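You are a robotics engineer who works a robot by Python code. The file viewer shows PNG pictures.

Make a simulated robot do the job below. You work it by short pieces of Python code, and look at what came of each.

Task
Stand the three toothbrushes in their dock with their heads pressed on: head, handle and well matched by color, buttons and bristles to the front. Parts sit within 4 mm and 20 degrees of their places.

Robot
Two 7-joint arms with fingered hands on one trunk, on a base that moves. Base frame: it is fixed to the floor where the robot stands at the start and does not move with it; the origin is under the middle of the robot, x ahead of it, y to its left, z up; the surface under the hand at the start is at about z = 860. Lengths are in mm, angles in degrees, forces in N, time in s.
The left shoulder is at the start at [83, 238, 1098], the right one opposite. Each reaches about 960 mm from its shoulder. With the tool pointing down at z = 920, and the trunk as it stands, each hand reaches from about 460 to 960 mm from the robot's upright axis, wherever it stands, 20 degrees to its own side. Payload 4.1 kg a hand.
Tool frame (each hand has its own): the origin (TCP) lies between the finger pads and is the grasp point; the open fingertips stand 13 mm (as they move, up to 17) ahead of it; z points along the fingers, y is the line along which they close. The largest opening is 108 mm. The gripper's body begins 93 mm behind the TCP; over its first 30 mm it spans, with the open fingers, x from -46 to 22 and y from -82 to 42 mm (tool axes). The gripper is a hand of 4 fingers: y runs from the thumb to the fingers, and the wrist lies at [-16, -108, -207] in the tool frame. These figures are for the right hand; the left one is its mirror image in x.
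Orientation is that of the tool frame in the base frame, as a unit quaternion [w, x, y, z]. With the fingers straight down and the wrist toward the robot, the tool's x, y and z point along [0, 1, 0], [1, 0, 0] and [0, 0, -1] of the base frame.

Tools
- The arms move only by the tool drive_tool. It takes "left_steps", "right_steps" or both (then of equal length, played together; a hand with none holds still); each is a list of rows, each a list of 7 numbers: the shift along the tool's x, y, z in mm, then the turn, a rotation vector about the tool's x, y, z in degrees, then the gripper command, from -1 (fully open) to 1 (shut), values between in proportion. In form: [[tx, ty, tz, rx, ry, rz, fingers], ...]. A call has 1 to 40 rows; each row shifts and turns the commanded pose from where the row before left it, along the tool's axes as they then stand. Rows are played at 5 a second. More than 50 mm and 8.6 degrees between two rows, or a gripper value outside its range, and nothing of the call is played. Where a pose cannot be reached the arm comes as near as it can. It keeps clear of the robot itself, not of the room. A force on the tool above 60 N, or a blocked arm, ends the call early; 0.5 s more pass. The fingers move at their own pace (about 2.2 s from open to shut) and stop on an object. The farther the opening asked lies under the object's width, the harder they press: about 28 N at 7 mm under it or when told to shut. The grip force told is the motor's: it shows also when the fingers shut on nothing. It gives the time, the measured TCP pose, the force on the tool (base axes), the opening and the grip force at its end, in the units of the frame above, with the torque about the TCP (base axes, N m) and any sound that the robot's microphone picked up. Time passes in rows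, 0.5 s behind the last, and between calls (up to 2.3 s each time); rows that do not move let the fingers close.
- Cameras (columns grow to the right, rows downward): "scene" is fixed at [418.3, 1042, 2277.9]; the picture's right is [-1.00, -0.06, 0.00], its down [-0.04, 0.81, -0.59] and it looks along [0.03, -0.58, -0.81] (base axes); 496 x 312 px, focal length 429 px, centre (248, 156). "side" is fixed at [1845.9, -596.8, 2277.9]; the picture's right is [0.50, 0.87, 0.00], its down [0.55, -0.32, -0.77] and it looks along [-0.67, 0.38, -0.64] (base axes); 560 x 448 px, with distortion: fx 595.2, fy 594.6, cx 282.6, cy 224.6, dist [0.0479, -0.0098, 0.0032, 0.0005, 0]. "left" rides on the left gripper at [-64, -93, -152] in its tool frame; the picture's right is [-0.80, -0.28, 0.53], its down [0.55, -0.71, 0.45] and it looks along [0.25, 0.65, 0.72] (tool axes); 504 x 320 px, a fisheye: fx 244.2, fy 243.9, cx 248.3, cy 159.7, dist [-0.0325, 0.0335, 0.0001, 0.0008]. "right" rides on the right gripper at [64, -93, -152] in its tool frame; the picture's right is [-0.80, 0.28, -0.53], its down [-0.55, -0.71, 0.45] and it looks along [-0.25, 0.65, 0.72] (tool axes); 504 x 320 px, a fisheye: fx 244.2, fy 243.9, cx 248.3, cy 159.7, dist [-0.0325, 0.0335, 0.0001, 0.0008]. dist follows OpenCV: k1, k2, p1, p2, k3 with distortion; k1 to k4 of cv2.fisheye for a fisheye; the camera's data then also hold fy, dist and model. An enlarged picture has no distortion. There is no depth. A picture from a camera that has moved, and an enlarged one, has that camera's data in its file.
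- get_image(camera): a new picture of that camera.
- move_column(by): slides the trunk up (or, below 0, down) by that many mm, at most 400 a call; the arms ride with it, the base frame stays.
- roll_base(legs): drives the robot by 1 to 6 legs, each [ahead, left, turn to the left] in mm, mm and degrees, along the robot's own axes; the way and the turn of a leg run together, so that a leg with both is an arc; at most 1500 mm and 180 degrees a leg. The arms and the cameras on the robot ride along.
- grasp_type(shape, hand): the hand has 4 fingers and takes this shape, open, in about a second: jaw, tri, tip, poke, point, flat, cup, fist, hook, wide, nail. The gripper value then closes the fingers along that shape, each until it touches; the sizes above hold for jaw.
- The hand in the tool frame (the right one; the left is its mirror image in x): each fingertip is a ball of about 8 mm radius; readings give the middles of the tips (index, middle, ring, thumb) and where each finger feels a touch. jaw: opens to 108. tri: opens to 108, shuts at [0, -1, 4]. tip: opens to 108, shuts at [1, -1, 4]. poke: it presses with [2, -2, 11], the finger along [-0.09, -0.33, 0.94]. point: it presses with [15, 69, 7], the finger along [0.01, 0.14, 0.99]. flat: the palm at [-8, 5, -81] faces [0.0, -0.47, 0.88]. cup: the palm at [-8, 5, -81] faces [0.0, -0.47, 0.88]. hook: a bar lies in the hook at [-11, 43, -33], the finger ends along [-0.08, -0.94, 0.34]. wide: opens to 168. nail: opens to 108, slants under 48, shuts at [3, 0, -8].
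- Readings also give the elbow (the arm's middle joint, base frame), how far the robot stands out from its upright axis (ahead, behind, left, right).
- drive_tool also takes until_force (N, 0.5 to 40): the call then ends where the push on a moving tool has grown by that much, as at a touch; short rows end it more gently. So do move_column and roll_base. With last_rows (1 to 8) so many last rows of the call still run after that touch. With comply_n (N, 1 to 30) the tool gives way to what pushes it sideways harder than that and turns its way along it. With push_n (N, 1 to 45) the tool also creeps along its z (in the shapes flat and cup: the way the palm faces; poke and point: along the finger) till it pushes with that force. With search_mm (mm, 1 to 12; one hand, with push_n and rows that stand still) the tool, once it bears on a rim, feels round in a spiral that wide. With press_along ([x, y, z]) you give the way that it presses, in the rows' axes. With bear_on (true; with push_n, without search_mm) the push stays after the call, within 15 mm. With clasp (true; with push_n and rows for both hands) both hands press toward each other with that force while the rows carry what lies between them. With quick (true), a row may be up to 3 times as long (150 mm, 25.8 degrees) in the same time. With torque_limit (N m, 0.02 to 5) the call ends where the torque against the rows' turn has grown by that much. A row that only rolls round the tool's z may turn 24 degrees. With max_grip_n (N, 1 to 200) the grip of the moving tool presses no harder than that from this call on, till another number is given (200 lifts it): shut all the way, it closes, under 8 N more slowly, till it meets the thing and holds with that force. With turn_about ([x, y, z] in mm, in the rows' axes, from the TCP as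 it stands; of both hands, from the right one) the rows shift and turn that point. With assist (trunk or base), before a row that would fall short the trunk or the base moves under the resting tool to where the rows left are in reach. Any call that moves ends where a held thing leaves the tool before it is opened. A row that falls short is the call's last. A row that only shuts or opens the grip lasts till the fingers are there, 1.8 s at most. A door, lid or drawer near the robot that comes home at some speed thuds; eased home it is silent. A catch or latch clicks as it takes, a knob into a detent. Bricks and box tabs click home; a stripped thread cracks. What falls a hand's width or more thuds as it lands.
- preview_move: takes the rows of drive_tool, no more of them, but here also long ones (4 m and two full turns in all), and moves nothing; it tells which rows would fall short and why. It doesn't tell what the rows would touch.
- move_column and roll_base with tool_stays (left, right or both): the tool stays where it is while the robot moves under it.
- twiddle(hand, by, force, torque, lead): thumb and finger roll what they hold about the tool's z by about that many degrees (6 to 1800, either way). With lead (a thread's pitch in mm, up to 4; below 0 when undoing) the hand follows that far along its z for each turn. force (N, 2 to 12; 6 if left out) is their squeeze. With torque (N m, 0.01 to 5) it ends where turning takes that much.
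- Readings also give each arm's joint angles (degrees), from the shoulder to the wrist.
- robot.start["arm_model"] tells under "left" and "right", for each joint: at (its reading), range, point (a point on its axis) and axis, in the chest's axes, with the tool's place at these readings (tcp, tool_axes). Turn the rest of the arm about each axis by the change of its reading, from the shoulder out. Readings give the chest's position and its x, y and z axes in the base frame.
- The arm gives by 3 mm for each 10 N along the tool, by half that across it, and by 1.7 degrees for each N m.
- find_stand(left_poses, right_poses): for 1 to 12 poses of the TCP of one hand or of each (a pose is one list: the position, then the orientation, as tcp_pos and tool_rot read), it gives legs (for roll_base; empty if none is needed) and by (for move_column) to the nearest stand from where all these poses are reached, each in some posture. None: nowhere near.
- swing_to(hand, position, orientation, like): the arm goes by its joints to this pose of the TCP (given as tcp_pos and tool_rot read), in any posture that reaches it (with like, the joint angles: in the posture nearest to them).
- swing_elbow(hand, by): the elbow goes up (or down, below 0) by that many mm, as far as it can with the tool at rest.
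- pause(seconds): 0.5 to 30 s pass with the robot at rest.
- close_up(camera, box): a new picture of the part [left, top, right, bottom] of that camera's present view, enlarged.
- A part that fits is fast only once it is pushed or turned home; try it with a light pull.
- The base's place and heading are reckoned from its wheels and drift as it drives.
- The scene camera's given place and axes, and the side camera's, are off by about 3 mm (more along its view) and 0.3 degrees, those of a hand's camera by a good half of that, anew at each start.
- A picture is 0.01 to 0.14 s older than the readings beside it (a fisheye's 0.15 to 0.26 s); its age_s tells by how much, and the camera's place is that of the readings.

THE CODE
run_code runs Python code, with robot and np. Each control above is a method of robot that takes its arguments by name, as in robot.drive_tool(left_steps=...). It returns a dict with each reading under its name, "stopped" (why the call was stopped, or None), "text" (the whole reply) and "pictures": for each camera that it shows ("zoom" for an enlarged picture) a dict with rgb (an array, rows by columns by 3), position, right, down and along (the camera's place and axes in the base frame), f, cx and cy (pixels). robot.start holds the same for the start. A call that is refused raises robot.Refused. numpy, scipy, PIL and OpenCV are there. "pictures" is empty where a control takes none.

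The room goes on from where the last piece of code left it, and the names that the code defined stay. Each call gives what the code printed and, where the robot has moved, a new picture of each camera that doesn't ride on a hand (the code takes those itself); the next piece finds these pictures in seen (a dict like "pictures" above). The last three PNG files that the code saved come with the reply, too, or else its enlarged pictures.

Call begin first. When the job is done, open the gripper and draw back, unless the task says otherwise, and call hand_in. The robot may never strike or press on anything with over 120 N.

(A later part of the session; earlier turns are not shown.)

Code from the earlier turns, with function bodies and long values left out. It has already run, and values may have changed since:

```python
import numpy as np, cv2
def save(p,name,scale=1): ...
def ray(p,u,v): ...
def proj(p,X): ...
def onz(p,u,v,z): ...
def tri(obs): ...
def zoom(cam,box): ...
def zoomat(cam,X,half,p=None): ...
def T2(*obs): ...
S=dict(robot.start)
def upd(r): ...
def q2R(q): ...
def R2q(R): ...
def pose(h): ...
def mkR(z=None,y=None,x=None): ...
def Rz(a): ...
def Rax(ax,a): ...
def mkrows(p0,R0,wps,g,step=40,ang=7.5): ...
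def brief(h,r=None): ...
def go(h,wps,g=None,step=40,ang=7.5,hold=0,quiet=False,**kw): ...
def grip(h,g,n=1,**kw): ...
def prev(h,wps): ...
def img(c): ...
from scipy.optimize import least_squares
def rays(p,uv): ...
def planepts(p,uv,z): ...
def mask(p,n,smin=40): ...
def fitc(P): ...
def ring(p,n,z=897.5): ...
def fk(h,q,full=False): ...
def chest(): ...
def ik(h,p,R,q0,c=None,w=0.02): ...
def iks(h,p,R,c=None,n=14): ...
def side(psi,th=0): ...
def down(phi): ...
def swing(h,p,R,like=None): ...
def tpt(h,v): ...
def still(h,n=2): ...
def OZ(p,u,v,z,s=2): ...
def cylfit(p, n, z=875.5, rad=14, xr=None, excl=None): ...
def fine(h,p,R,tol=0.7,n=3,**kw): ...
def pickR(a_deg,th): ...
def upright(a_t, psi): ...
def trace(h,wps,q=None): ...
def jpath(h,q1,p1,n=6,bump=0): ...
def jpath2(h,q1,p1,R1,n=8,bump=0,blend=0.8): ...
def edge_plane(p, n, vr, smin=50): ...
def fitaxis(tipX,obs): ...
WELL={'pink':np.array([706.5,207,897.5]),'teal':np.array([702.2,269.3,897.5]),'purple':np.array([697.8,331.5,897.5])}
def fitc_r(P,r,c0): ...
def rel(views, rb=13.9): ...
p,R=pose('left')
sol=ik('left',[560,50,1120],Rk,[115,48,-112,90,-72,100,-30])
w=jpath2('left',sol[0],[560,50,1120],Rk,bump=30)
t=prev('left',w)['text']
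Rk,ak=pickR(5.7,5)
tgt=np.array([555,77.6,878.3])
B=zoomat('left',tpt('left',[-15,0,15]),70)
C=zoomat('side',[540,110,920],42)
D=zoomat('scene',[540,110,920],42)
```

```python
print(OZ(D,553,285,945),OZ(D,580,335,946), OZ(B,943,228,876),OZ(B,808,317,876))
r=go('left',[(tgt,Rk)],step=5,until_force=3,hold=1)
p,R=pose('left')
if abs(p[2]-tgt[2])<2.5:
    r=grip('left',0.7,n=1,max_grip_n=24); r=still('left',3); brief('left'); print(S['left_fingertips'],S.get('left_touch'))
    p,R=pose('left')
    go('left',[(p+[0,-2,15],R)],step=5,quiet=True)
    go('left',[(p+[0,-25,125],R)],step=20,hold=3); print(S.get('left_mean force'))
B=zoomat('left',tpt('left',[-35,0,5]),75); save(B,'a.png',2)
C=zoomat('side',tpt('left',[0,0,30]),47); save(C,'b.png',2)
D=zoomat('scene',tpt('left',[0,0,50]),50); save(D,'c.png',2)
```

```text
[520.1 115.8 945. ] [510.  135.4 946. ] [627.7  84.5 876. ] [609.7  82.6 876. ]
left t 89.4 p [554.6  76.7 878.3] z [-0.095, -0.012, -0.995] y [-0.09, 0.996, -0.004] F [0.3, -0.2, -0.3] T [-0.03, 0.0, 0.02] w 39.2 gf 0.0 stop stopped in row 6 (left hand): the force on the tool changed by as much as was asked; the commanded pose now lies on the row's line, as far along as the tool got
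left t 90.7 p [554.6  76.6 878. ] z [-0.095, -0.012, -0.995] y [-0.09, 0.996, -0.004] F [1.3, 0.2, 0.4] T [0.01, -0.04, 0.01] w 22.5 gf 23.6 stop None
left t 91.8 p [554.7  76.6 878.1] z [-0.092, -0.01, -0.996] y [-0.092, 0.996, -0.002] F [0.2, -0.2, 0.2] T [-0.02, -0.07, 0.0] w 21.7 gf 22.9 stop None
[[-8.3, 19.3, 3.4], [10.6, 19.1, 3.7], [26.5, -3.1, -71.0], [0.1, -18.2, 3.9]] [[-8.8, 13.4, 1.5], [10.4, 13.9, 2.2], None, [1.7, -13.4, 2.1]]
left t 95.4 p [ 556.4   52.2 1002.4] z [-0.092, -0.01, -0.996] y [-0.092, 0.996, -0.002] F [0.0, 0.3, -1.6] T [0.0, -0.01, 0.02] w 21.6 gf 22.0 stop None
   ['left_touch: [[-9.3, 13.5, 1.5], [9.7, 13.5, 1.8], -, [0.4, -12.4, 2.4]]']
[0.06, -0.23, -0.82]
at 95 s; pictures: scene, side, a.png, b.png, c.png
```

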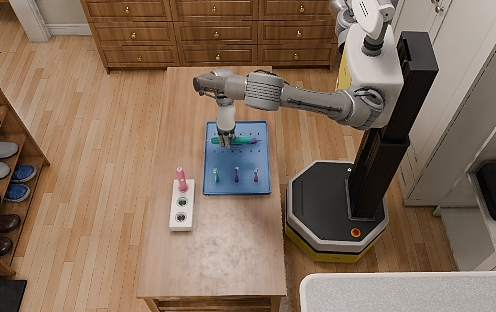

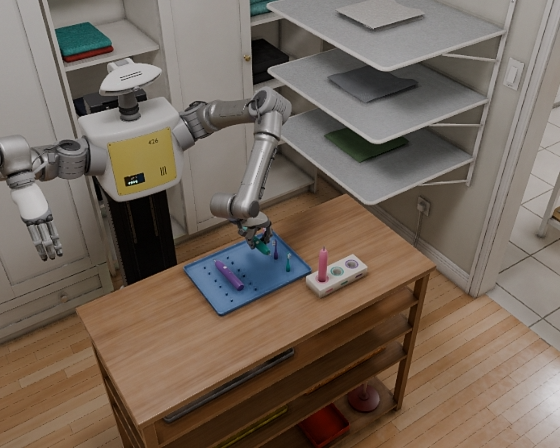

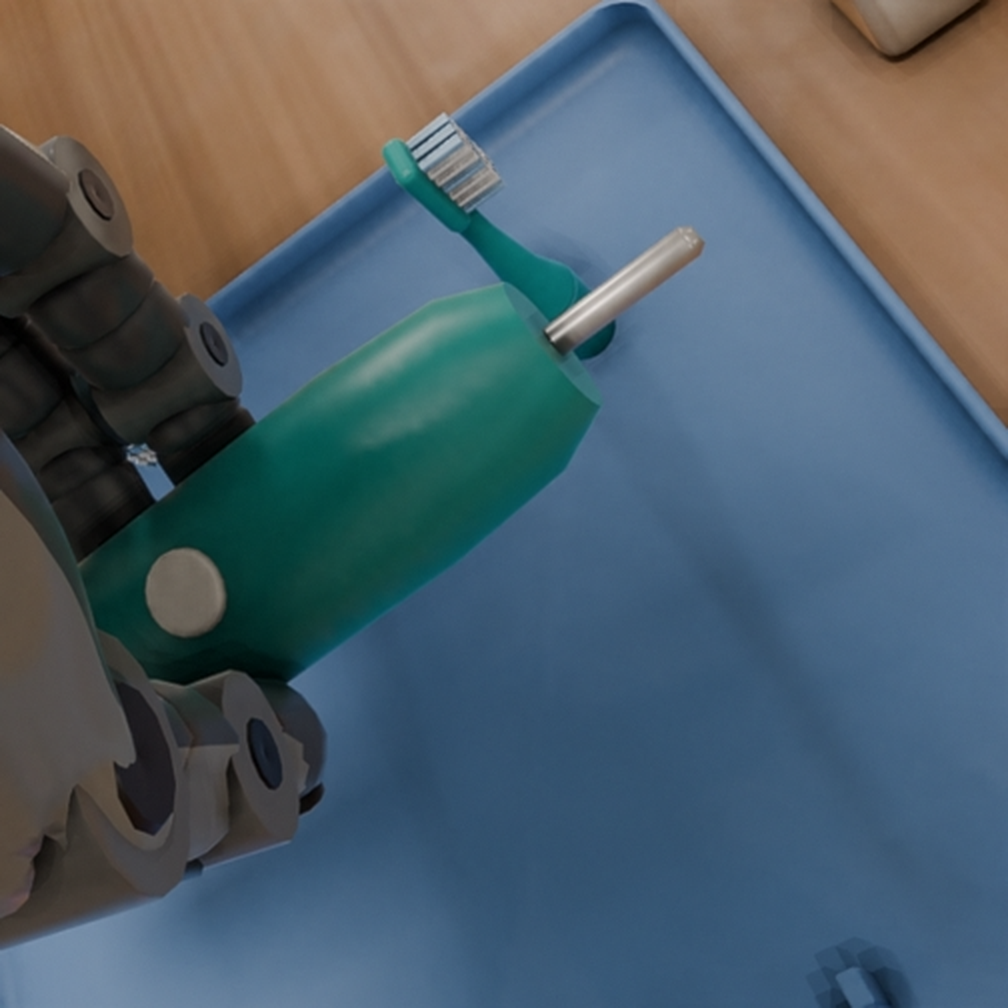

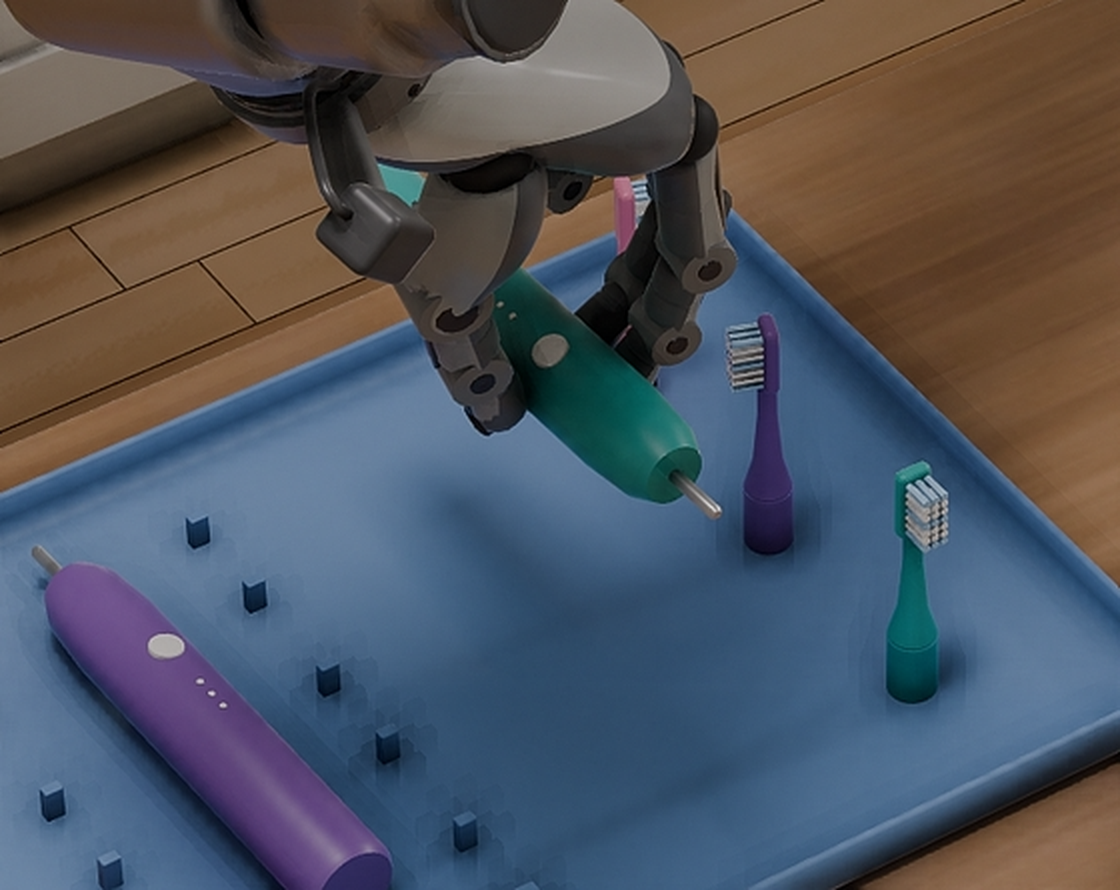

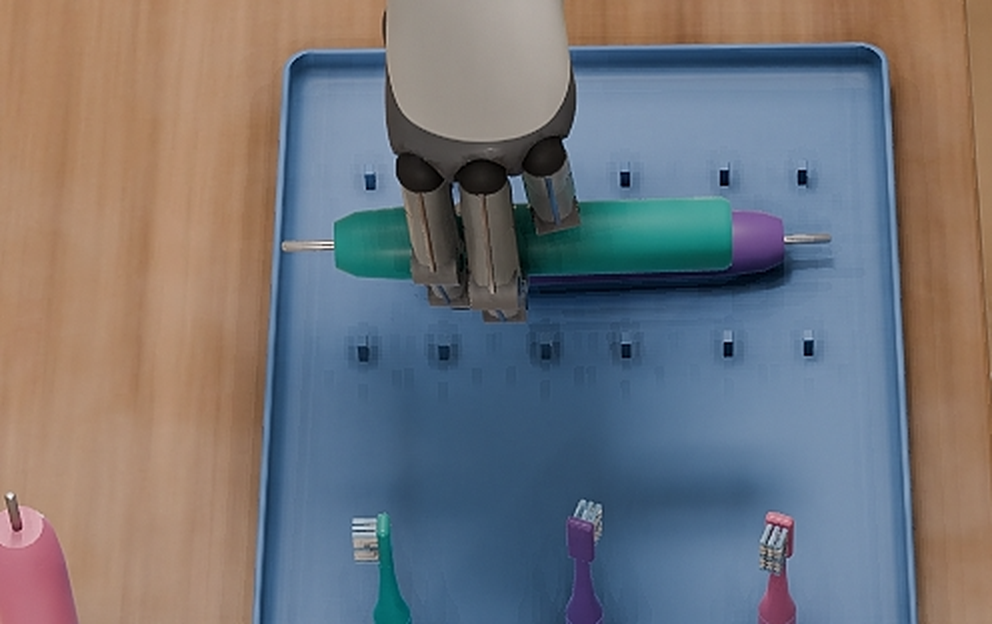

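```python
p,R=pose('left')
tip=T2((B,689,238),(C,715,511),(D,283,247)); print(tip,R.T@(tip[0]-p))
a_t=R.T@(tip[0]-p)-np.array([0,0,2.0]); a_t[1]=0; a_t/=np.linalg.norm(a_t); print(np.round(a_t,3).tolist())
go('left',[([570,50,1150],R)],step=30)
Ru=upright(a_t,-85)
P1=[702,275,1190]
sol=ik('left',P1,Ru,[94,82,-118,78,-138,-40,-39]); print(sol)
w=jpath2('left',sol[0],P1,Ru,bump=45)
print([x[0].round() for x in w])
t=prev('left',w)['text']; print(t)
if t.startswith('every'):
    go('left',w,step=30,ang=7,hold=1); print(S['left_joint angles'],S['left_elbow'])
    go('left',[([702,272,1030],Ru)],step=25,hold=2)
C=zoomat('side',[702,270,1000],55); save(C,'b.png',2)
D=zoomat('scene',[702,270,1030],50); save(D,'c.png',2)
B=zoomat('left',tpt('left',[0,0,5]),110); save(B,'a.png',2)
```

```text
(array([ 629. ,   61.8, 1003.2]), [0.8, 2.2, 1.7]) [-72.8   2.9  -7.6]
[-0.991, 0.0, -0.13]
left t 96.9 p [ 567.9   52.2 1151.3] z [-0.093, -0.014, -0.996] y [-0.092, 0.996, -0.006] F [0.0, 0.2, -1.2] T [0.01, -0.04, -0.01] w 21.6 gf 22.2 stop None
   ['left_touch: [[-8.5, 13.7, 1.4], [8.8, 13.5, 1.4], -, [1.5, -13.7, 1.9]]']
(array([  99.3,   82.1, -120.4,   62. , -146. ,  -58.4,  -18. ]), np.float64(0.009465611757305693), array([ 279.3,  389. , 1331. ]), array([ 576.1,  472. , 1200.9]), 18.044567561091128)
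[array([ 651.,   71., 1155.]), array([ 727.,   98., 1176.]), array([ 784.,  129., 1207.]), array([ 815.,  160., 1237.]), array([ 820.,  189., 1253.]), array([ 801.,  216., 1251.]), array([ 760.,  243., 1228.]), array([ 702.,  275., 1190.])]
every row is in reach
left fingertips at the last pose, as now bent (base frame): [[721.0, 269.0, 1198.0], [722.0, 272.0, 1180.0], [692.0, 346.0, 1172.0], [685.0, 268.0, 1188.0]]
left t 103.4 p [ 703.4  274.4 1191.3] z [0.086, -0.988, -0.131] y [0.996, 0.087, 0.001] F [0.4, 0.5, -1.0] T [-0.01, 0.0, -0.01] w 21.7 gf 22.8 stop None
   ['left_touch: [[-9.3, 12.9, 1.7], [8.6, 13.3, 2.1], -, [1.2, -13.1, 1.1]]']
[104.3, 81.3, -128.3, 63.0, -141.1, -59.1, -20.8] [278.4, 389.4, 1341.6]
left t 105.7 p [ 701.3  271.1 1027.9] z [0.085, -0.988, -0.132] y [0.996, 0.086, 0.002] F [0.7, -0.2, -0.7] T [0.03, -0.02, 0.03] w 22.1 gf 23.7 stop None
   ['left_touch: [[-10.3, 13.3, 1.5], [8.7, 14.1, 2.4], -, [1.0, -13.6, 1.6]]']
at 106 s; pictures: scene, side, b.png, c.png, a.png
```

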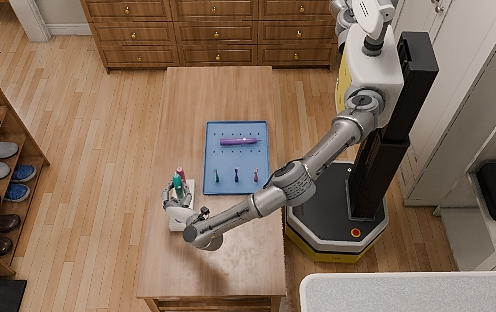

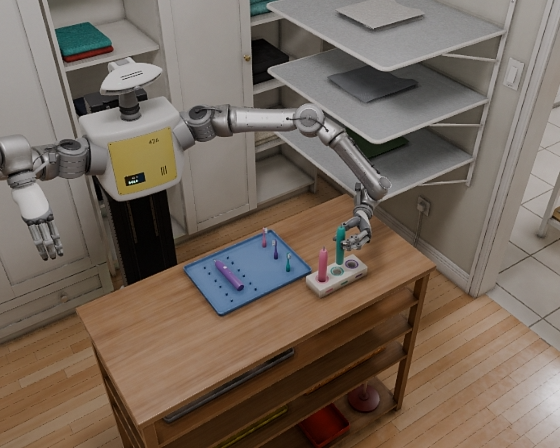

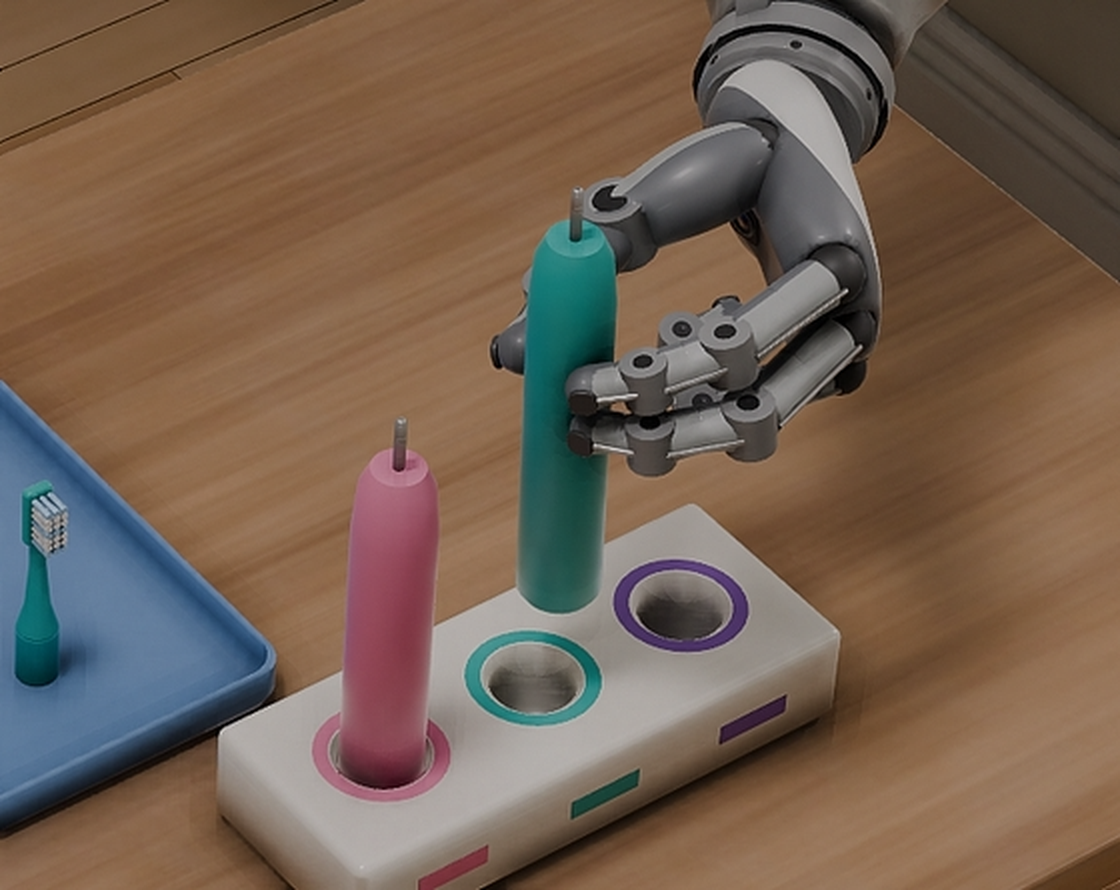

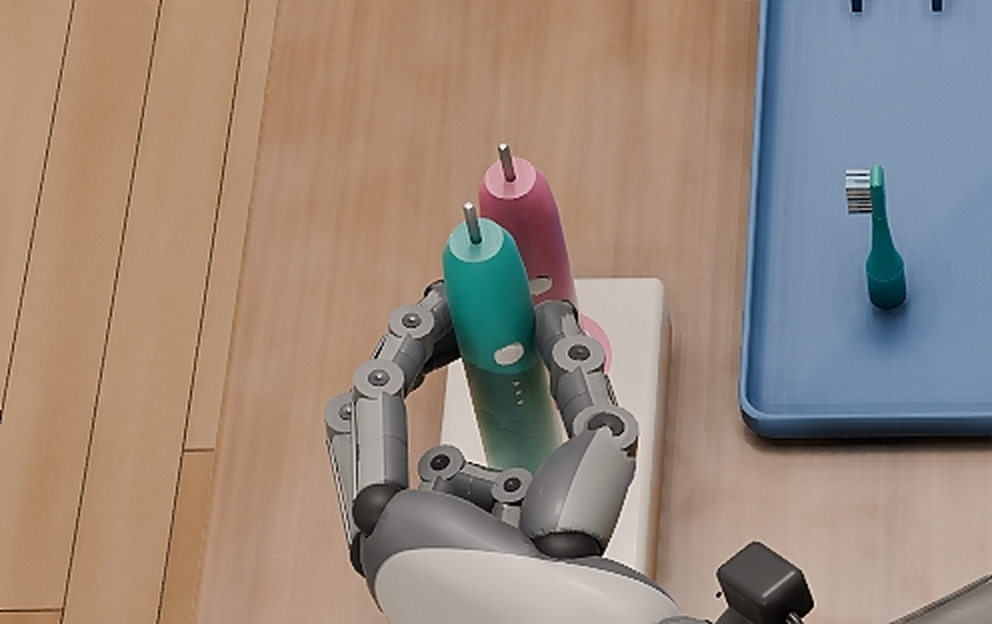

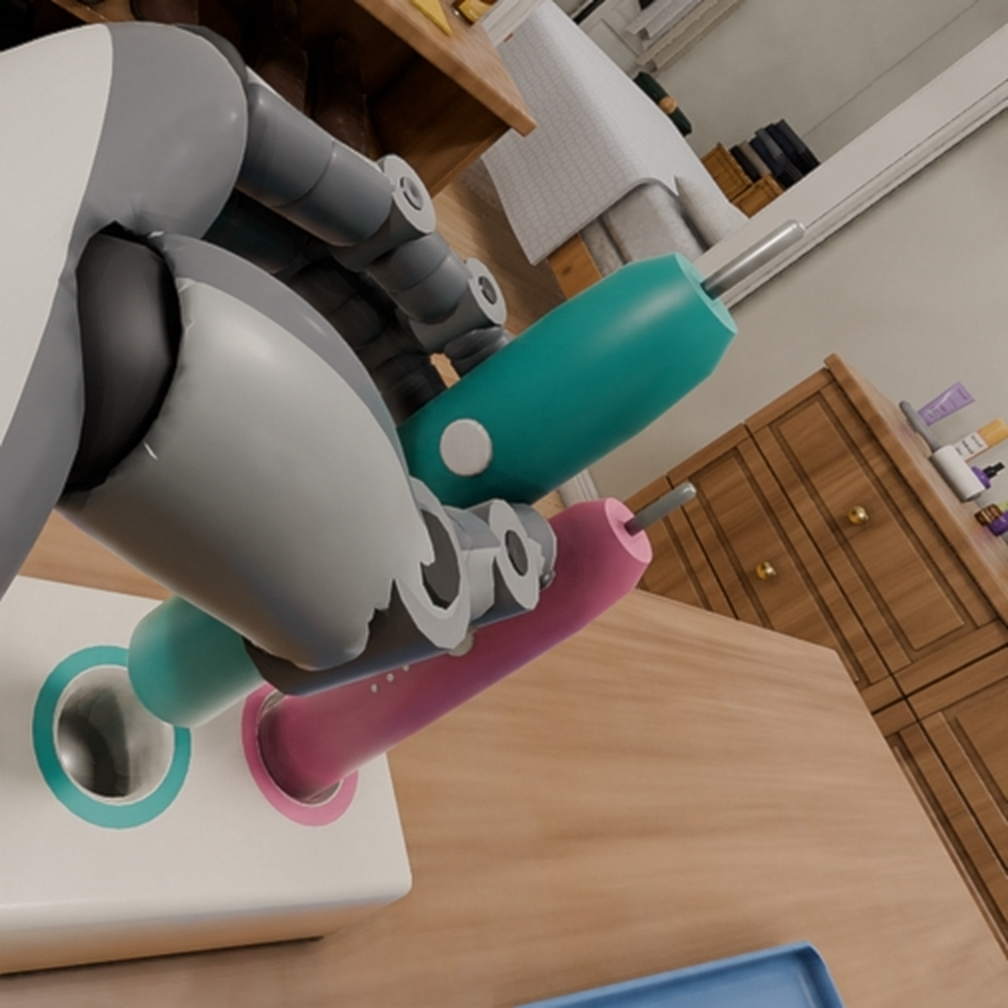

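```python
x,cs=rel([(C,[(465,675),(485,711),(534,725),(585,710),(602,679),(533,630),(485,644)],[(517,585),(530,604),(560,613),(588,606),(601,589)]),
     (B,[(33,730),(55,795),(115,828),(170,803),(191,745),(100,646),(55,670)],[(128,660),(140,698),(162,718),(188,726),(135,628)])])
tip=T2((C,577,190),(D,469,207)); print(tip, T2((C,401,421),(D,504,148)))
foot=WELL['teal']+[x[0],x[1],x[2]-897.5]
aw=tip[0]-foot; print(np.linalg.norm(aw)); aw/=np.linalg.norm(aw); print(np.round(aw,3).tolist())
p,R=pose('left'); a_t=R.T@aw; base_t=R.T@(foot-p); print(np.round(a_t,3).tolist(),base_t)
Ru=upright(a_t,-85); tg=WELL['teal']+[0,0,5]-Ru@base_t
fine('left',tg,Ru,tol=0.8,step=10)
C=zoomat('side',WELL['teal']+[0,0,20],24); save(C,'b.png',2)
B=zoomat('left',WELL['teal']+[0,0,10],45); save(B,'a.png',2)
```

```text
ring [700.6 267.5] 22.3 0.39
ring [704.5 264.6] 22.2 0.11
foot offset [ -1.8  12.7 915.8] [ 8.6 -0.2 -9.9 -3.4  5.9 -3.4 -7.  -0.7  6.9  5.4]
(array([ 699.7,  272.2, 1101.3]), [1.9, 1.9]) (array([ 706. ,  206.9, 1040.3]), [1.7, 1.7])
185.8453956695904
[-0.004, -0.053, 0.999]
[-0.997, -0.007, -0.08] [112.6  -0.1   3.9]
left t 108.6 p [ 703.7  264.6 1016.3] z [0.089, -0.993, -0.08] y [0.996, 0.09, -0.01] F [-0.4, 1.3, -1.4] T [0.0, 0.0, 0.05] w 21.9 gf 23.2 stop None
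at 109 s; pictures: scene, side, b.png, a.png
```

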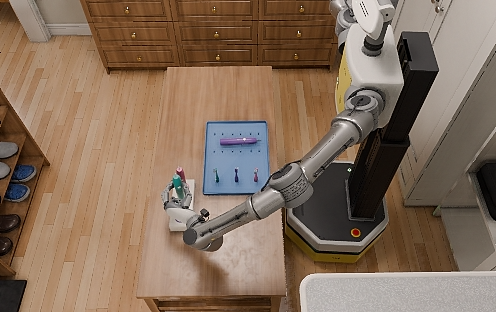

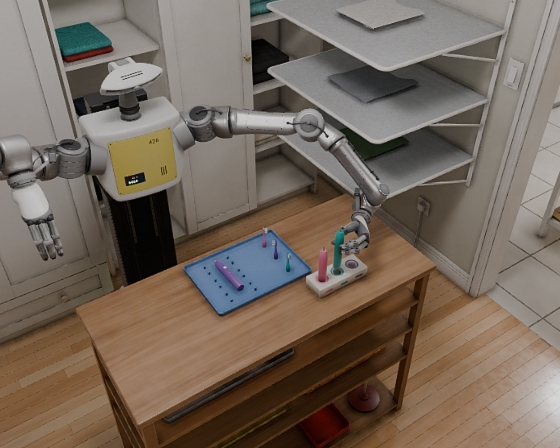

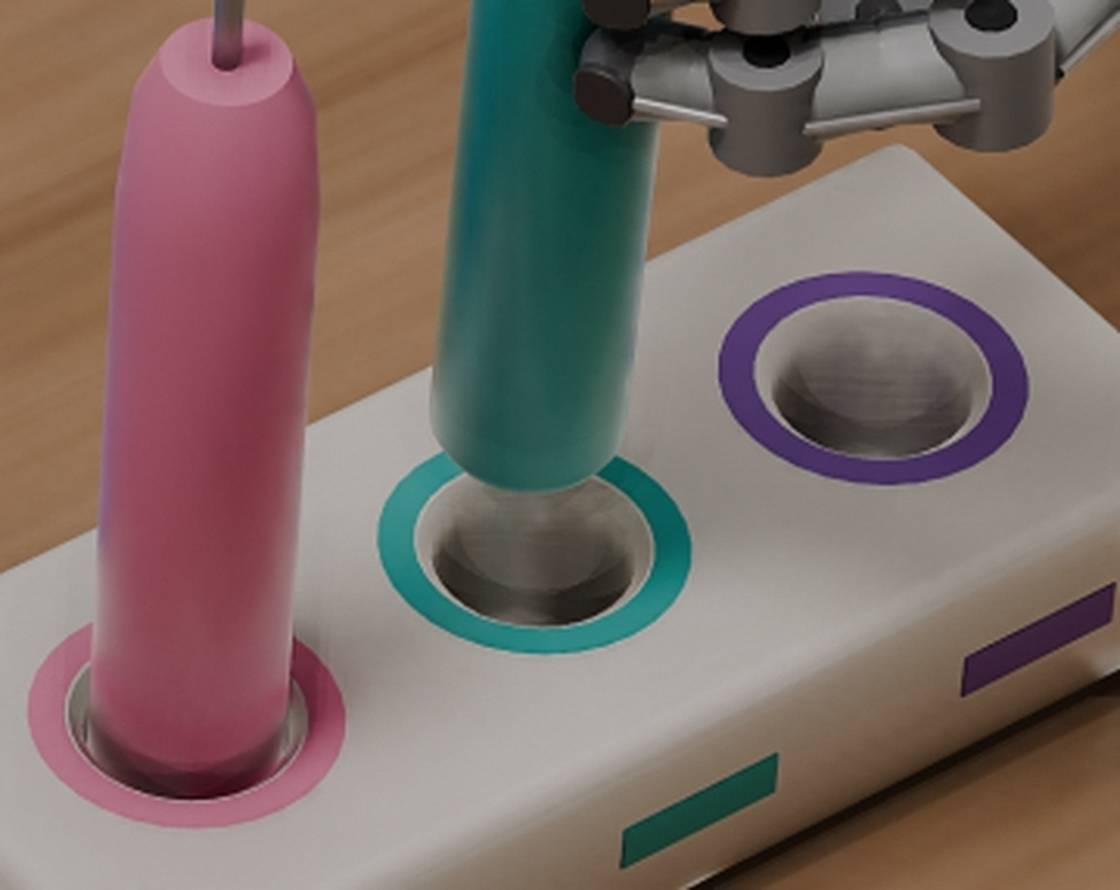

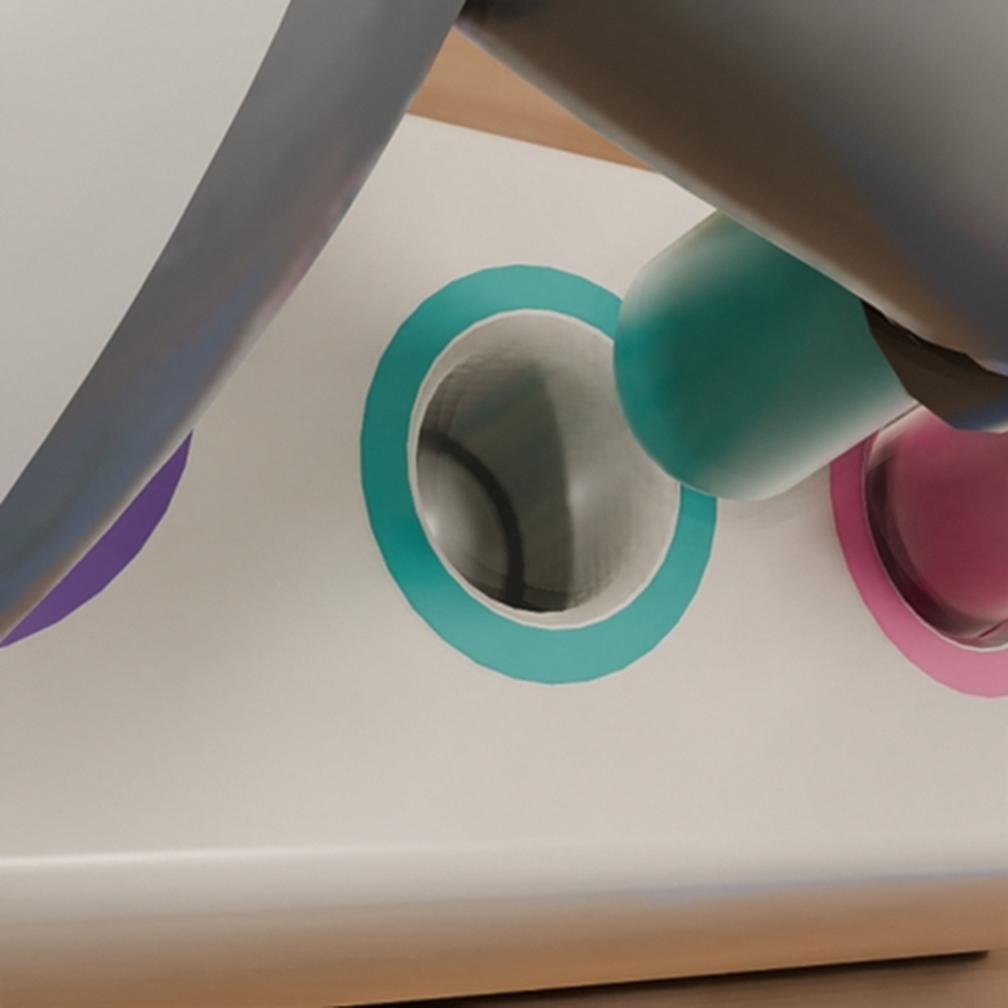

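```python
def rel(views,z0,rb=13.9):
    cs=[]
    for cam,rp,fp in views:
        c,rr,e=fitc(planepts(cam,np.array(rp)/2,897.5)); cs.append(c); print('ring',c,round(rr,1),round(e,2))
    def f(x):
        e=[]
        for (cam,rp,fp),c in zip(views,cs):
            P=planepts(cam,np.array(fp)/2,x[2]); e+=list(np.linalg.norm(P[:,:2]-c-x[:2],axis=1)-rb)
        return e
    s=min((least_squares(f,[dx,dy,z0+dz]) for dx in (-5,5) for dy in (-5,5) for dz in (-4,4)),key=lambda s:s.cost); print('foot offset',s.x,np.round(s.fun,1)); return s.x,cs
x,cs=rel([(C,[(377,535),(420,617),(540,654),(655,617),(692,550),(425,462),(660,483)],[(431,420),(465,472),(530,492),(585,479),(618,450)]),
     (B,[(360,455),(400,590),(550,684),(670,630),(717,510),(520,264),(410,316)],[(614,350),(630,425),(680,480),(740,500),(630,283)])],920)
C2=zoomat('side',[702,270,1000],55); D2=zoomat('scene',[702,270,1030],50); save(C2,'a.png',2); save(D2,'b.png',2)
```

```text
ring [700.7 267.2] 22.5 0.26
ring [706.4 263.9] 22.7 0.05
foot offset [ -0.2  -2.8 922.6] [-0.3 -0.1  0.3 -0.2 -0.2 -0.2  0.2 -0.  -0.  -0.1]
at 109 s; pictures: a.png, b.png
```

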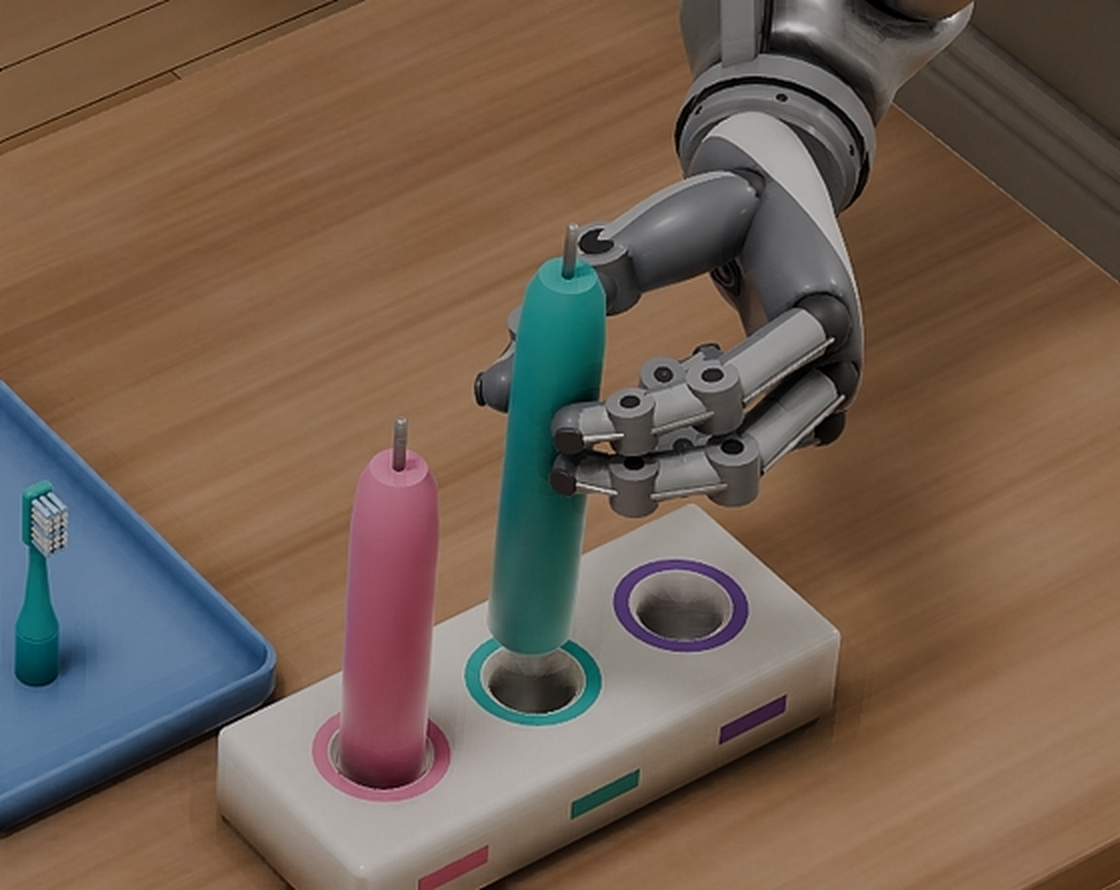

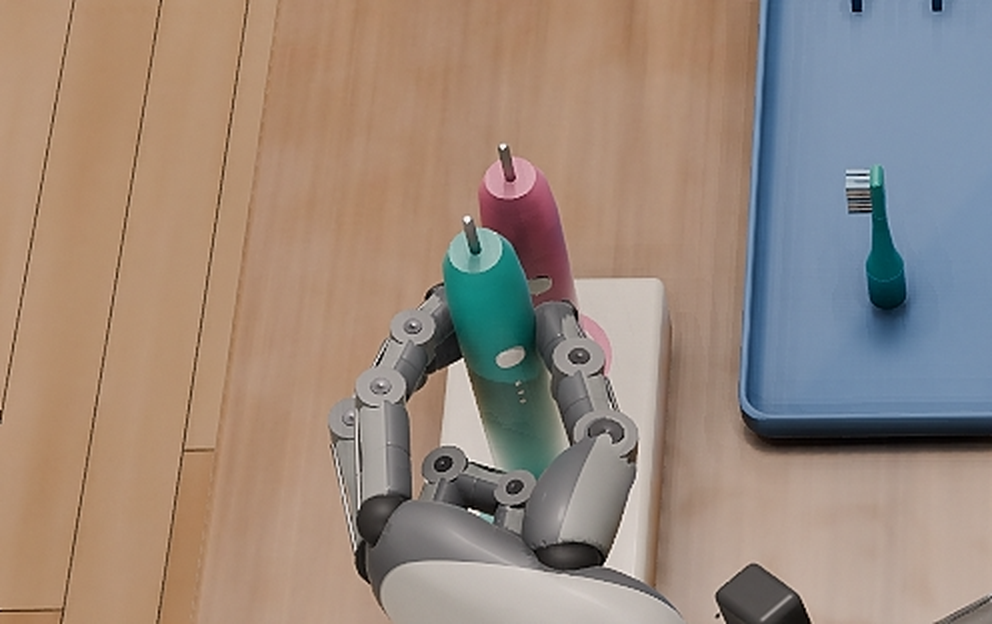

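```python
tip=T2((C2,572,226),(D2,467,219)); print(tip)
foot=WELL['teal']+[x[0],x[1],x[2]-897.5]
aw=tip[0]-foot; print(np.linalg.norm(aw)); aw/=np.linalg.norm(aw); print(np.round(aw,3).tolist())
p,R=pose('left'); a_t=R.T@aw; base_t=R.T@(foot-p); print(np.round(a_t,3).tolist(),base_t)
Ru=upright(a_t,-85); tg=WELL['teal']+[0,0,4.5]-Ru@base_t; print(tg)
fine('left',tg,Ru,tol=0.8,step=10)
C=zoomat('side',WELL['teal']+[0,0,20],24); save(C,'b.png',2)
B=zoomat('left',WELL['teal']+[0,0,10],45); save(B,'a.png',2)
```

```text
(array([ 702.3,  269.5, 1089.9]), [2.0, 2.0])
167.3833812679712
[0.001, 0.018, 1.0]
[-0.995, -0.007, -0.098] [93.6 -0.5  5.6]
[703.7 265.7 995.7]
left t 111.7 p [703.4 264.4 996.5] z [0.08, -0.992, -0.093] y [0.997, 0.082, -0.011] F [-0.8, -0.2, -1.5] T [-0.03, 0.01, 0.04] w 22.0 gf 23.0 stop None
at 112 s; pictures: scene, side, b.png, a.png
```

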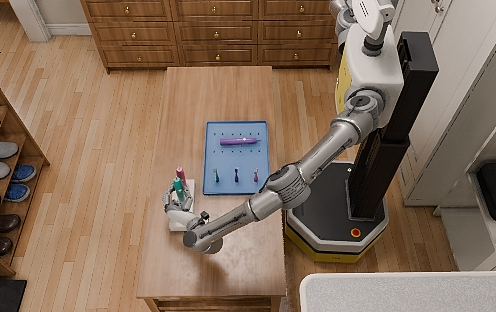

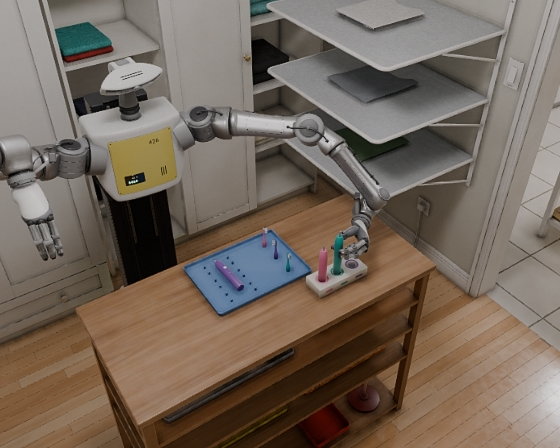

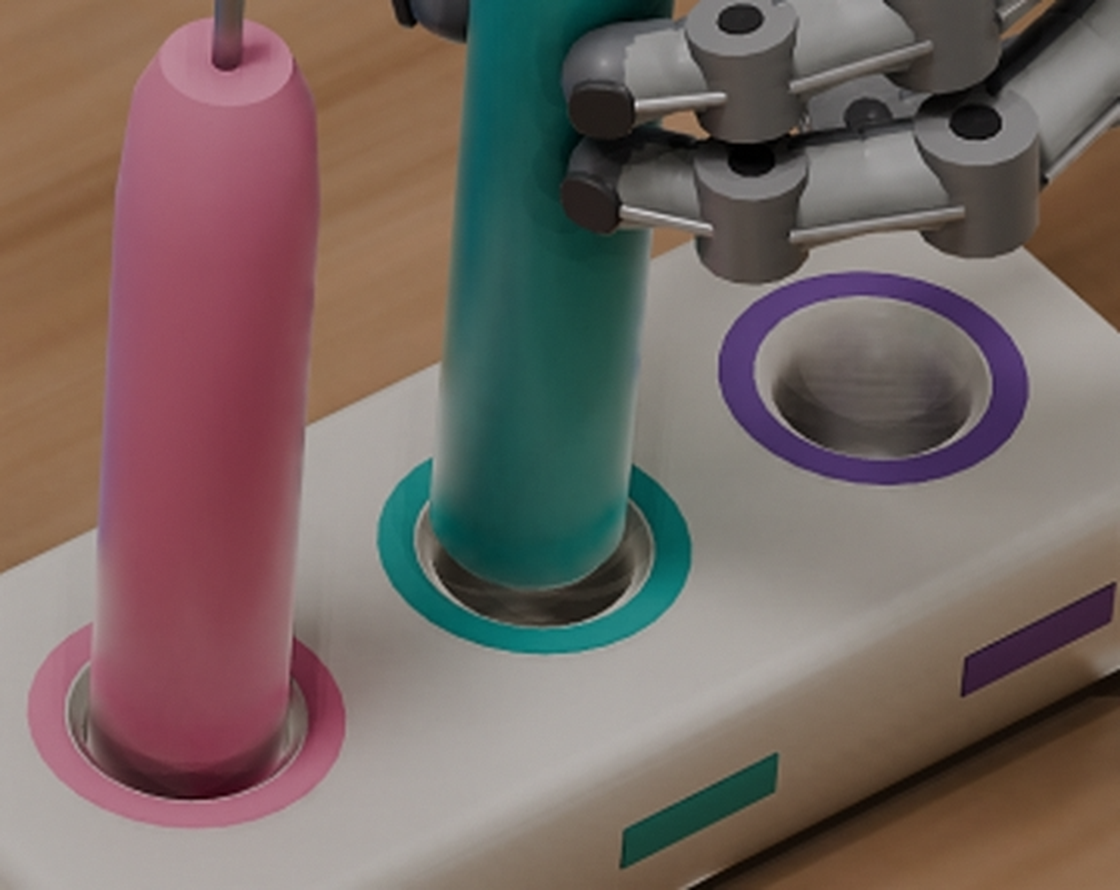

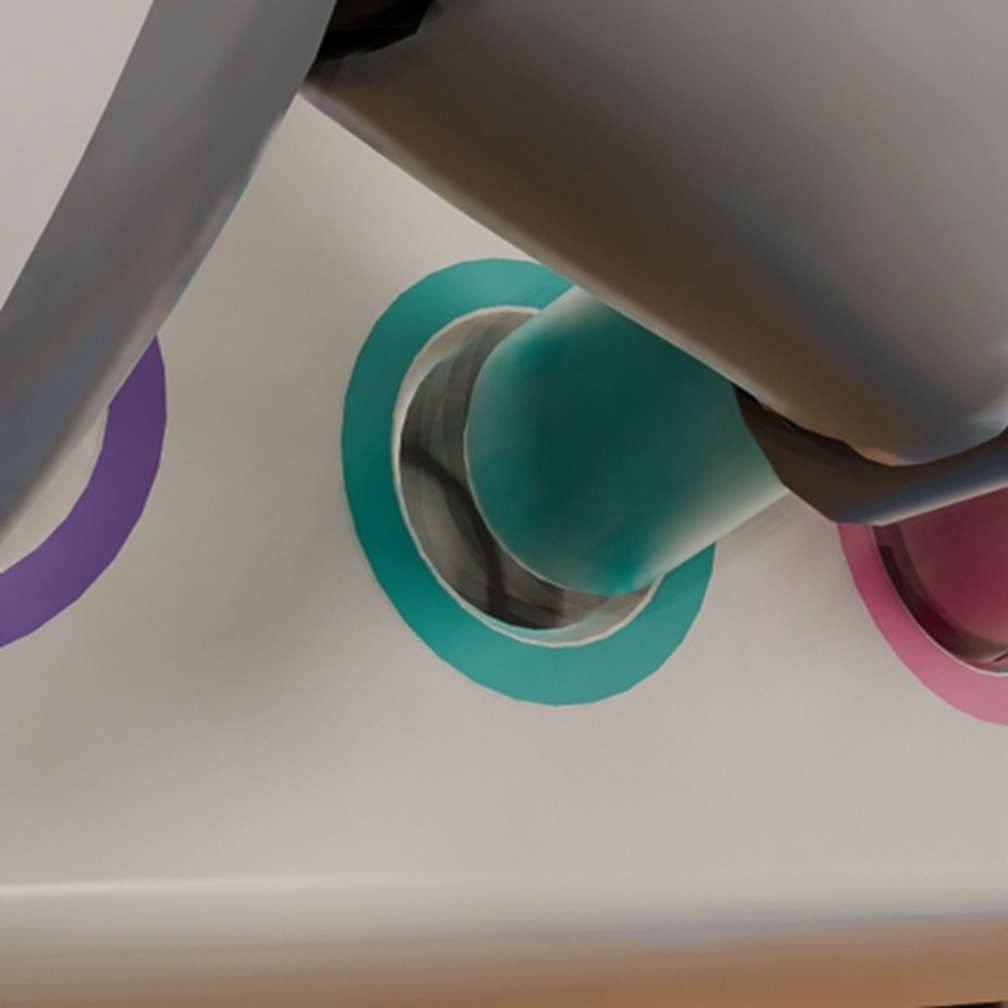

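```python
p,R=pose('left')
r=go('left',[(p+[0,1.0,-5],R),(p+[0,1.0,-36],R)],step=3,until_force=4)
p1,R=pose('left'); print('sunk',p[2]-p1[2])
if p[2]-p1[2]>26:
    grip('left',0.1,n=1); still('left',2)
    p,R=pose('left')
    go('left',[(p-45*R[:,2],R)],step=12,quiet=True)
    go('left',[(p-60*R[:,2]+[0,0,100],R)],step=25,hold=1)
C=zoomat('side',WELL['teal']+[0,0,75],45); save(C,'b.png',2)
D=zoomat('scene',WELL['teal']+[0,0,70],42); save(D,'c.png',2)
```

```text
left t 114.8 p [702.  265.5 967.2] z [0.08, -0.992, -0.093] y [0.997, 0.082, -0.011] F [-0.7, 0.5, 1.1] T [0.05, 0.0, -0.02] w 21.8 gf 22.6 stop stopped in row 13 (left hand): the force on the tool changed by as much as was asked; the commanded pose now lies on the row's line, as far along as the tool got
   ['left_touch: [[-9.7, 12.9, 2.0], [9.7, 14.3, 2.3], -, [1.8, -13.1, 1.6]]']
sunk 29.299999999999955
left t 116.3 p [702.  265.7 966.7] z [0.08, -0.992, -0.093] y [0.997, 0.082, -0.011] F [-0.2, 1.1, 0.8] T [0.0, 0.03, -0.03] w 49.4 gf 0.0 stop None
left t 119.7 p [ 695.8  324.7 1070.7] z [0.082, -0.992, -0.093] y [0.996, 0.083, -0.009] F [0.5, 0.2, -0.5] T [-0.02, -0.03, 0.01] w 49.9 gf 0.0 stop None
at 120 s; pictures: scene, side, b.png, c.png
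```

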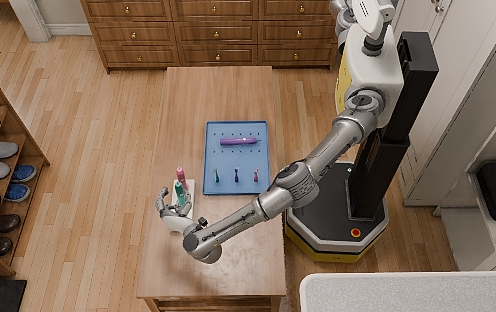

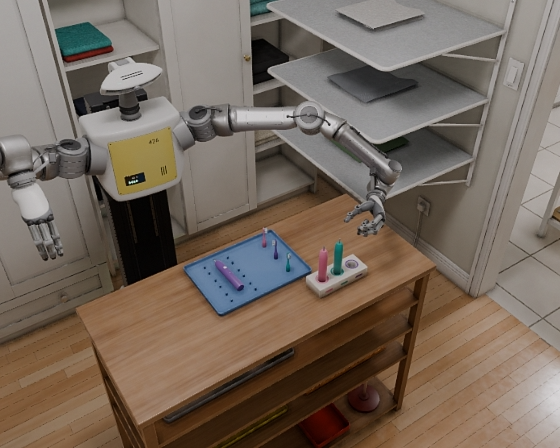

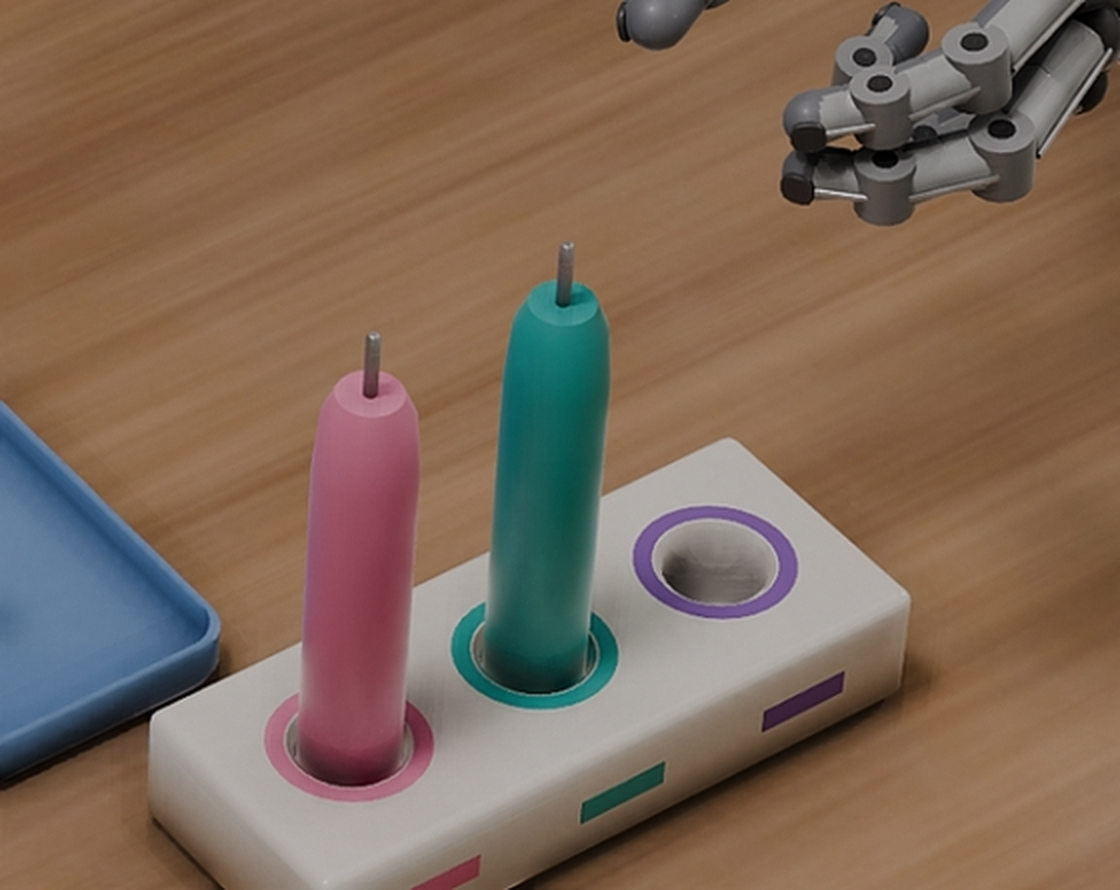

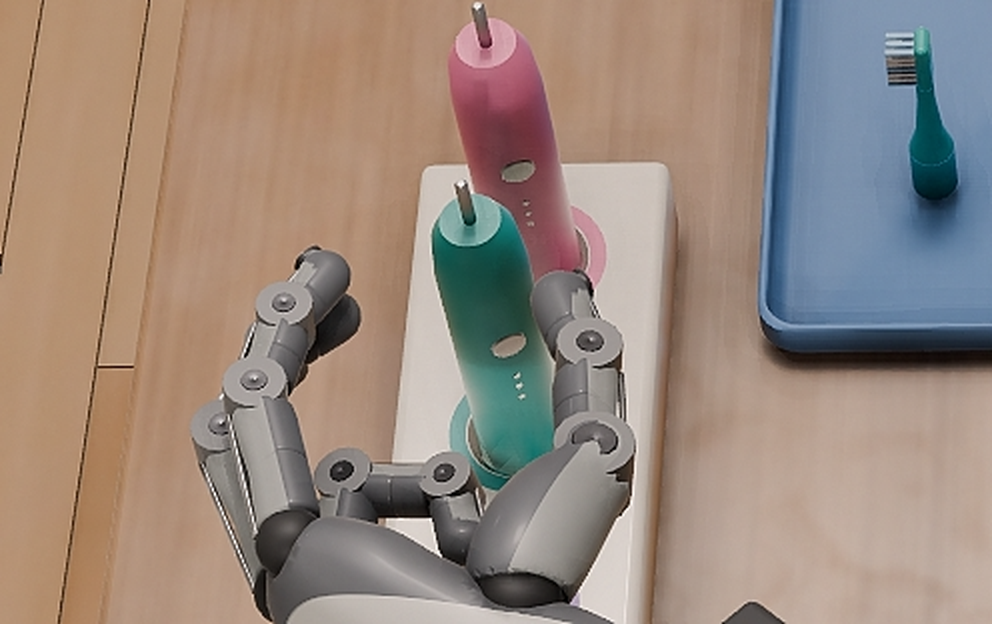

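```python
p,R=pose('left')
go('left',[([690,325,1170],R)],g=0.2,step=30); print(S['left_joint angles'])
Rk,ak=pickR(184,5)
for P in ([497,-44,878],[497,-44,1000],[520,0,1120]):
    print(P)
    for r in iks('left',P,Rk,n=24)[:8]: print('   ',r[0],r[2],r[3],round(r[4]))
```

```text
left t 121.0 p [ 693.1  324.3 1170.1] z [0.081, -0.992, -0.094] y [0.997, 0.082, -0.008] F [0.2, 0.1, 0.0] T [-0.02, 0.04, 0.0] w 43.1 gf 0.0 stop None
[94.6, 81.1, -122.6, 53.7, -141.7, -67.8, -18.5]
[497, -44, 878]
    [  31.    39.9  -25.8  107.7 -105.5   80.8  138.3] [291.2 299.4 958.5] [ 487.6   63.8 1085.6] 34
    [  33.3   43.5  -30.4  107.7 -102.9   76.2  139.6] [297.7 314.3 978.9] [ 487.6   63.8 1085.6] 32
    [  33.3   43.6  -30.4  107.7 -102.9   76.2  139.6] [297.7 314.4 979.1] [ 487.6   63.8 1085.6] 32
    [  95.5   61.1 -125.5  128.4   45.5   -9.9   25.1] [ 386.5  310.3 1300.4] [ 487.6   63.8 1085.6] 16
    [ 24.4  28.8 -22.2 129.1  63.3 -95.2 -25.7] [262.6 244.2 899.2] [ 487.5   63.8 1085.6] 15
    [ 26.4  34.5 -26.6 129.4  65.6 -88.8 -23. ] [270.4 274.1 922.5] [ 487.5   63.8 1085.6] 15
    [ 27.2  36.3 -28.1 129.5  66.2 -86.8 -22.2] [273.  282.9 930.7] [ 487.5   63.8 1085.6] 14
    [ 29.   40.2 -31.6 129.7  67.5 -82.2 -20.5] [279.2 300.9 949.9] [ 487.5   63.9 1085.6] 14
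[497, -44, 1000]
    [ 44.   44.4 -23.7 111.1 -95.6  87.1 149.5] [ 347.4  306.9 1030.6] [ 487.5   63.8 1207.6] 22
    [ 46.5  48.8 -29.1 111.1 -92.6  81.5 150. ] [ 347.8  323.9 1056.4] [ 487.5   63.8 1207.6] 22
    [ 49.8  53.5 -35.6 111.3 -89.3  75.2 150.1] [ 348.2  339.6 1086.8] [ 487.5   63.8 1207.6] 22
    [ 110.    67.  -125.7  117.   -37.3   20.8  115.9] [ 348.3  317.2 1375.2] [ 487.6   63.8 1207.6] 21
    [  37.8   32.6  -15.8  133.7   77.8 -102.2  -11.5] [335.8 253.8 964.4] [ 487.5   63.8 1207.6] 10
    [  38.2   34.1  -16.8  133.7   78.3 -100.5  -11.2] [336.1 261.5 970.5] [ 487.5   63.9 1207.6] 10
    [ 39.4  38.5 -19.9 133.8  79.8 -95.5 -10.3] [336.7 282.9 989.6] [ 487.5   63.8 1207.6] 10
    [ 41.   42.8 -23.4 134.   81.1 -90.4  -9.6] [ 337.2  302.8 1011.2] [ 487.5   63.9 1207.6] 10
[520, 0, 1120]
    [ 94.   77.3 -85.6 107.6 -50.9  53.4 131.4] [ 310.3  374.  1327.7] [ 510.6  107.8 1327.6] 36
    [ 85.6  75.8 -73.5 106.7 -56.1  58.2 135.6] [ 318.1  377.8 1298.2] [ 510.6  107.8 1327.6] 36
    [100.1  77.7 -94.1 108.1 -47.1  50.3 128.2] [ 305.2  369.8 1347.3] [ 510.6  107.8 1327.6] 36
    [ 63.3  63.3 -37.2 104.3 -72.9  78.6 145.9] [ 351.1  362.1 1185.6] [ 510.6  107.8 1327.6] 26
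    [ 57.9  55.4 -25.2 103.7 -79.7  88.5 148.4] [ 366.5  338.9 1137.9] [ 510.5  107.8 1327.6] 24
    [ 56.6  52.6 -21.6 103.6 -81.9  91.9 149. ] [ 371.4  329.  1123.1] [ 510.5  107.8 1327.6] 23
    [ 59.   61.4 -25.9 126.7 103.9 -81.7 -11.4] [ 347.6  362.9 1164.5] [ 510.5  107.9 1327.6] 17
    [ 68.5  70.7 -40.8 126.9 109.1 -69.3 -14.7] [ 327.4  382.2 1231.3] [ 510.5  107.9 1327.6] 17
at 121 s; pictures: scene, side
```

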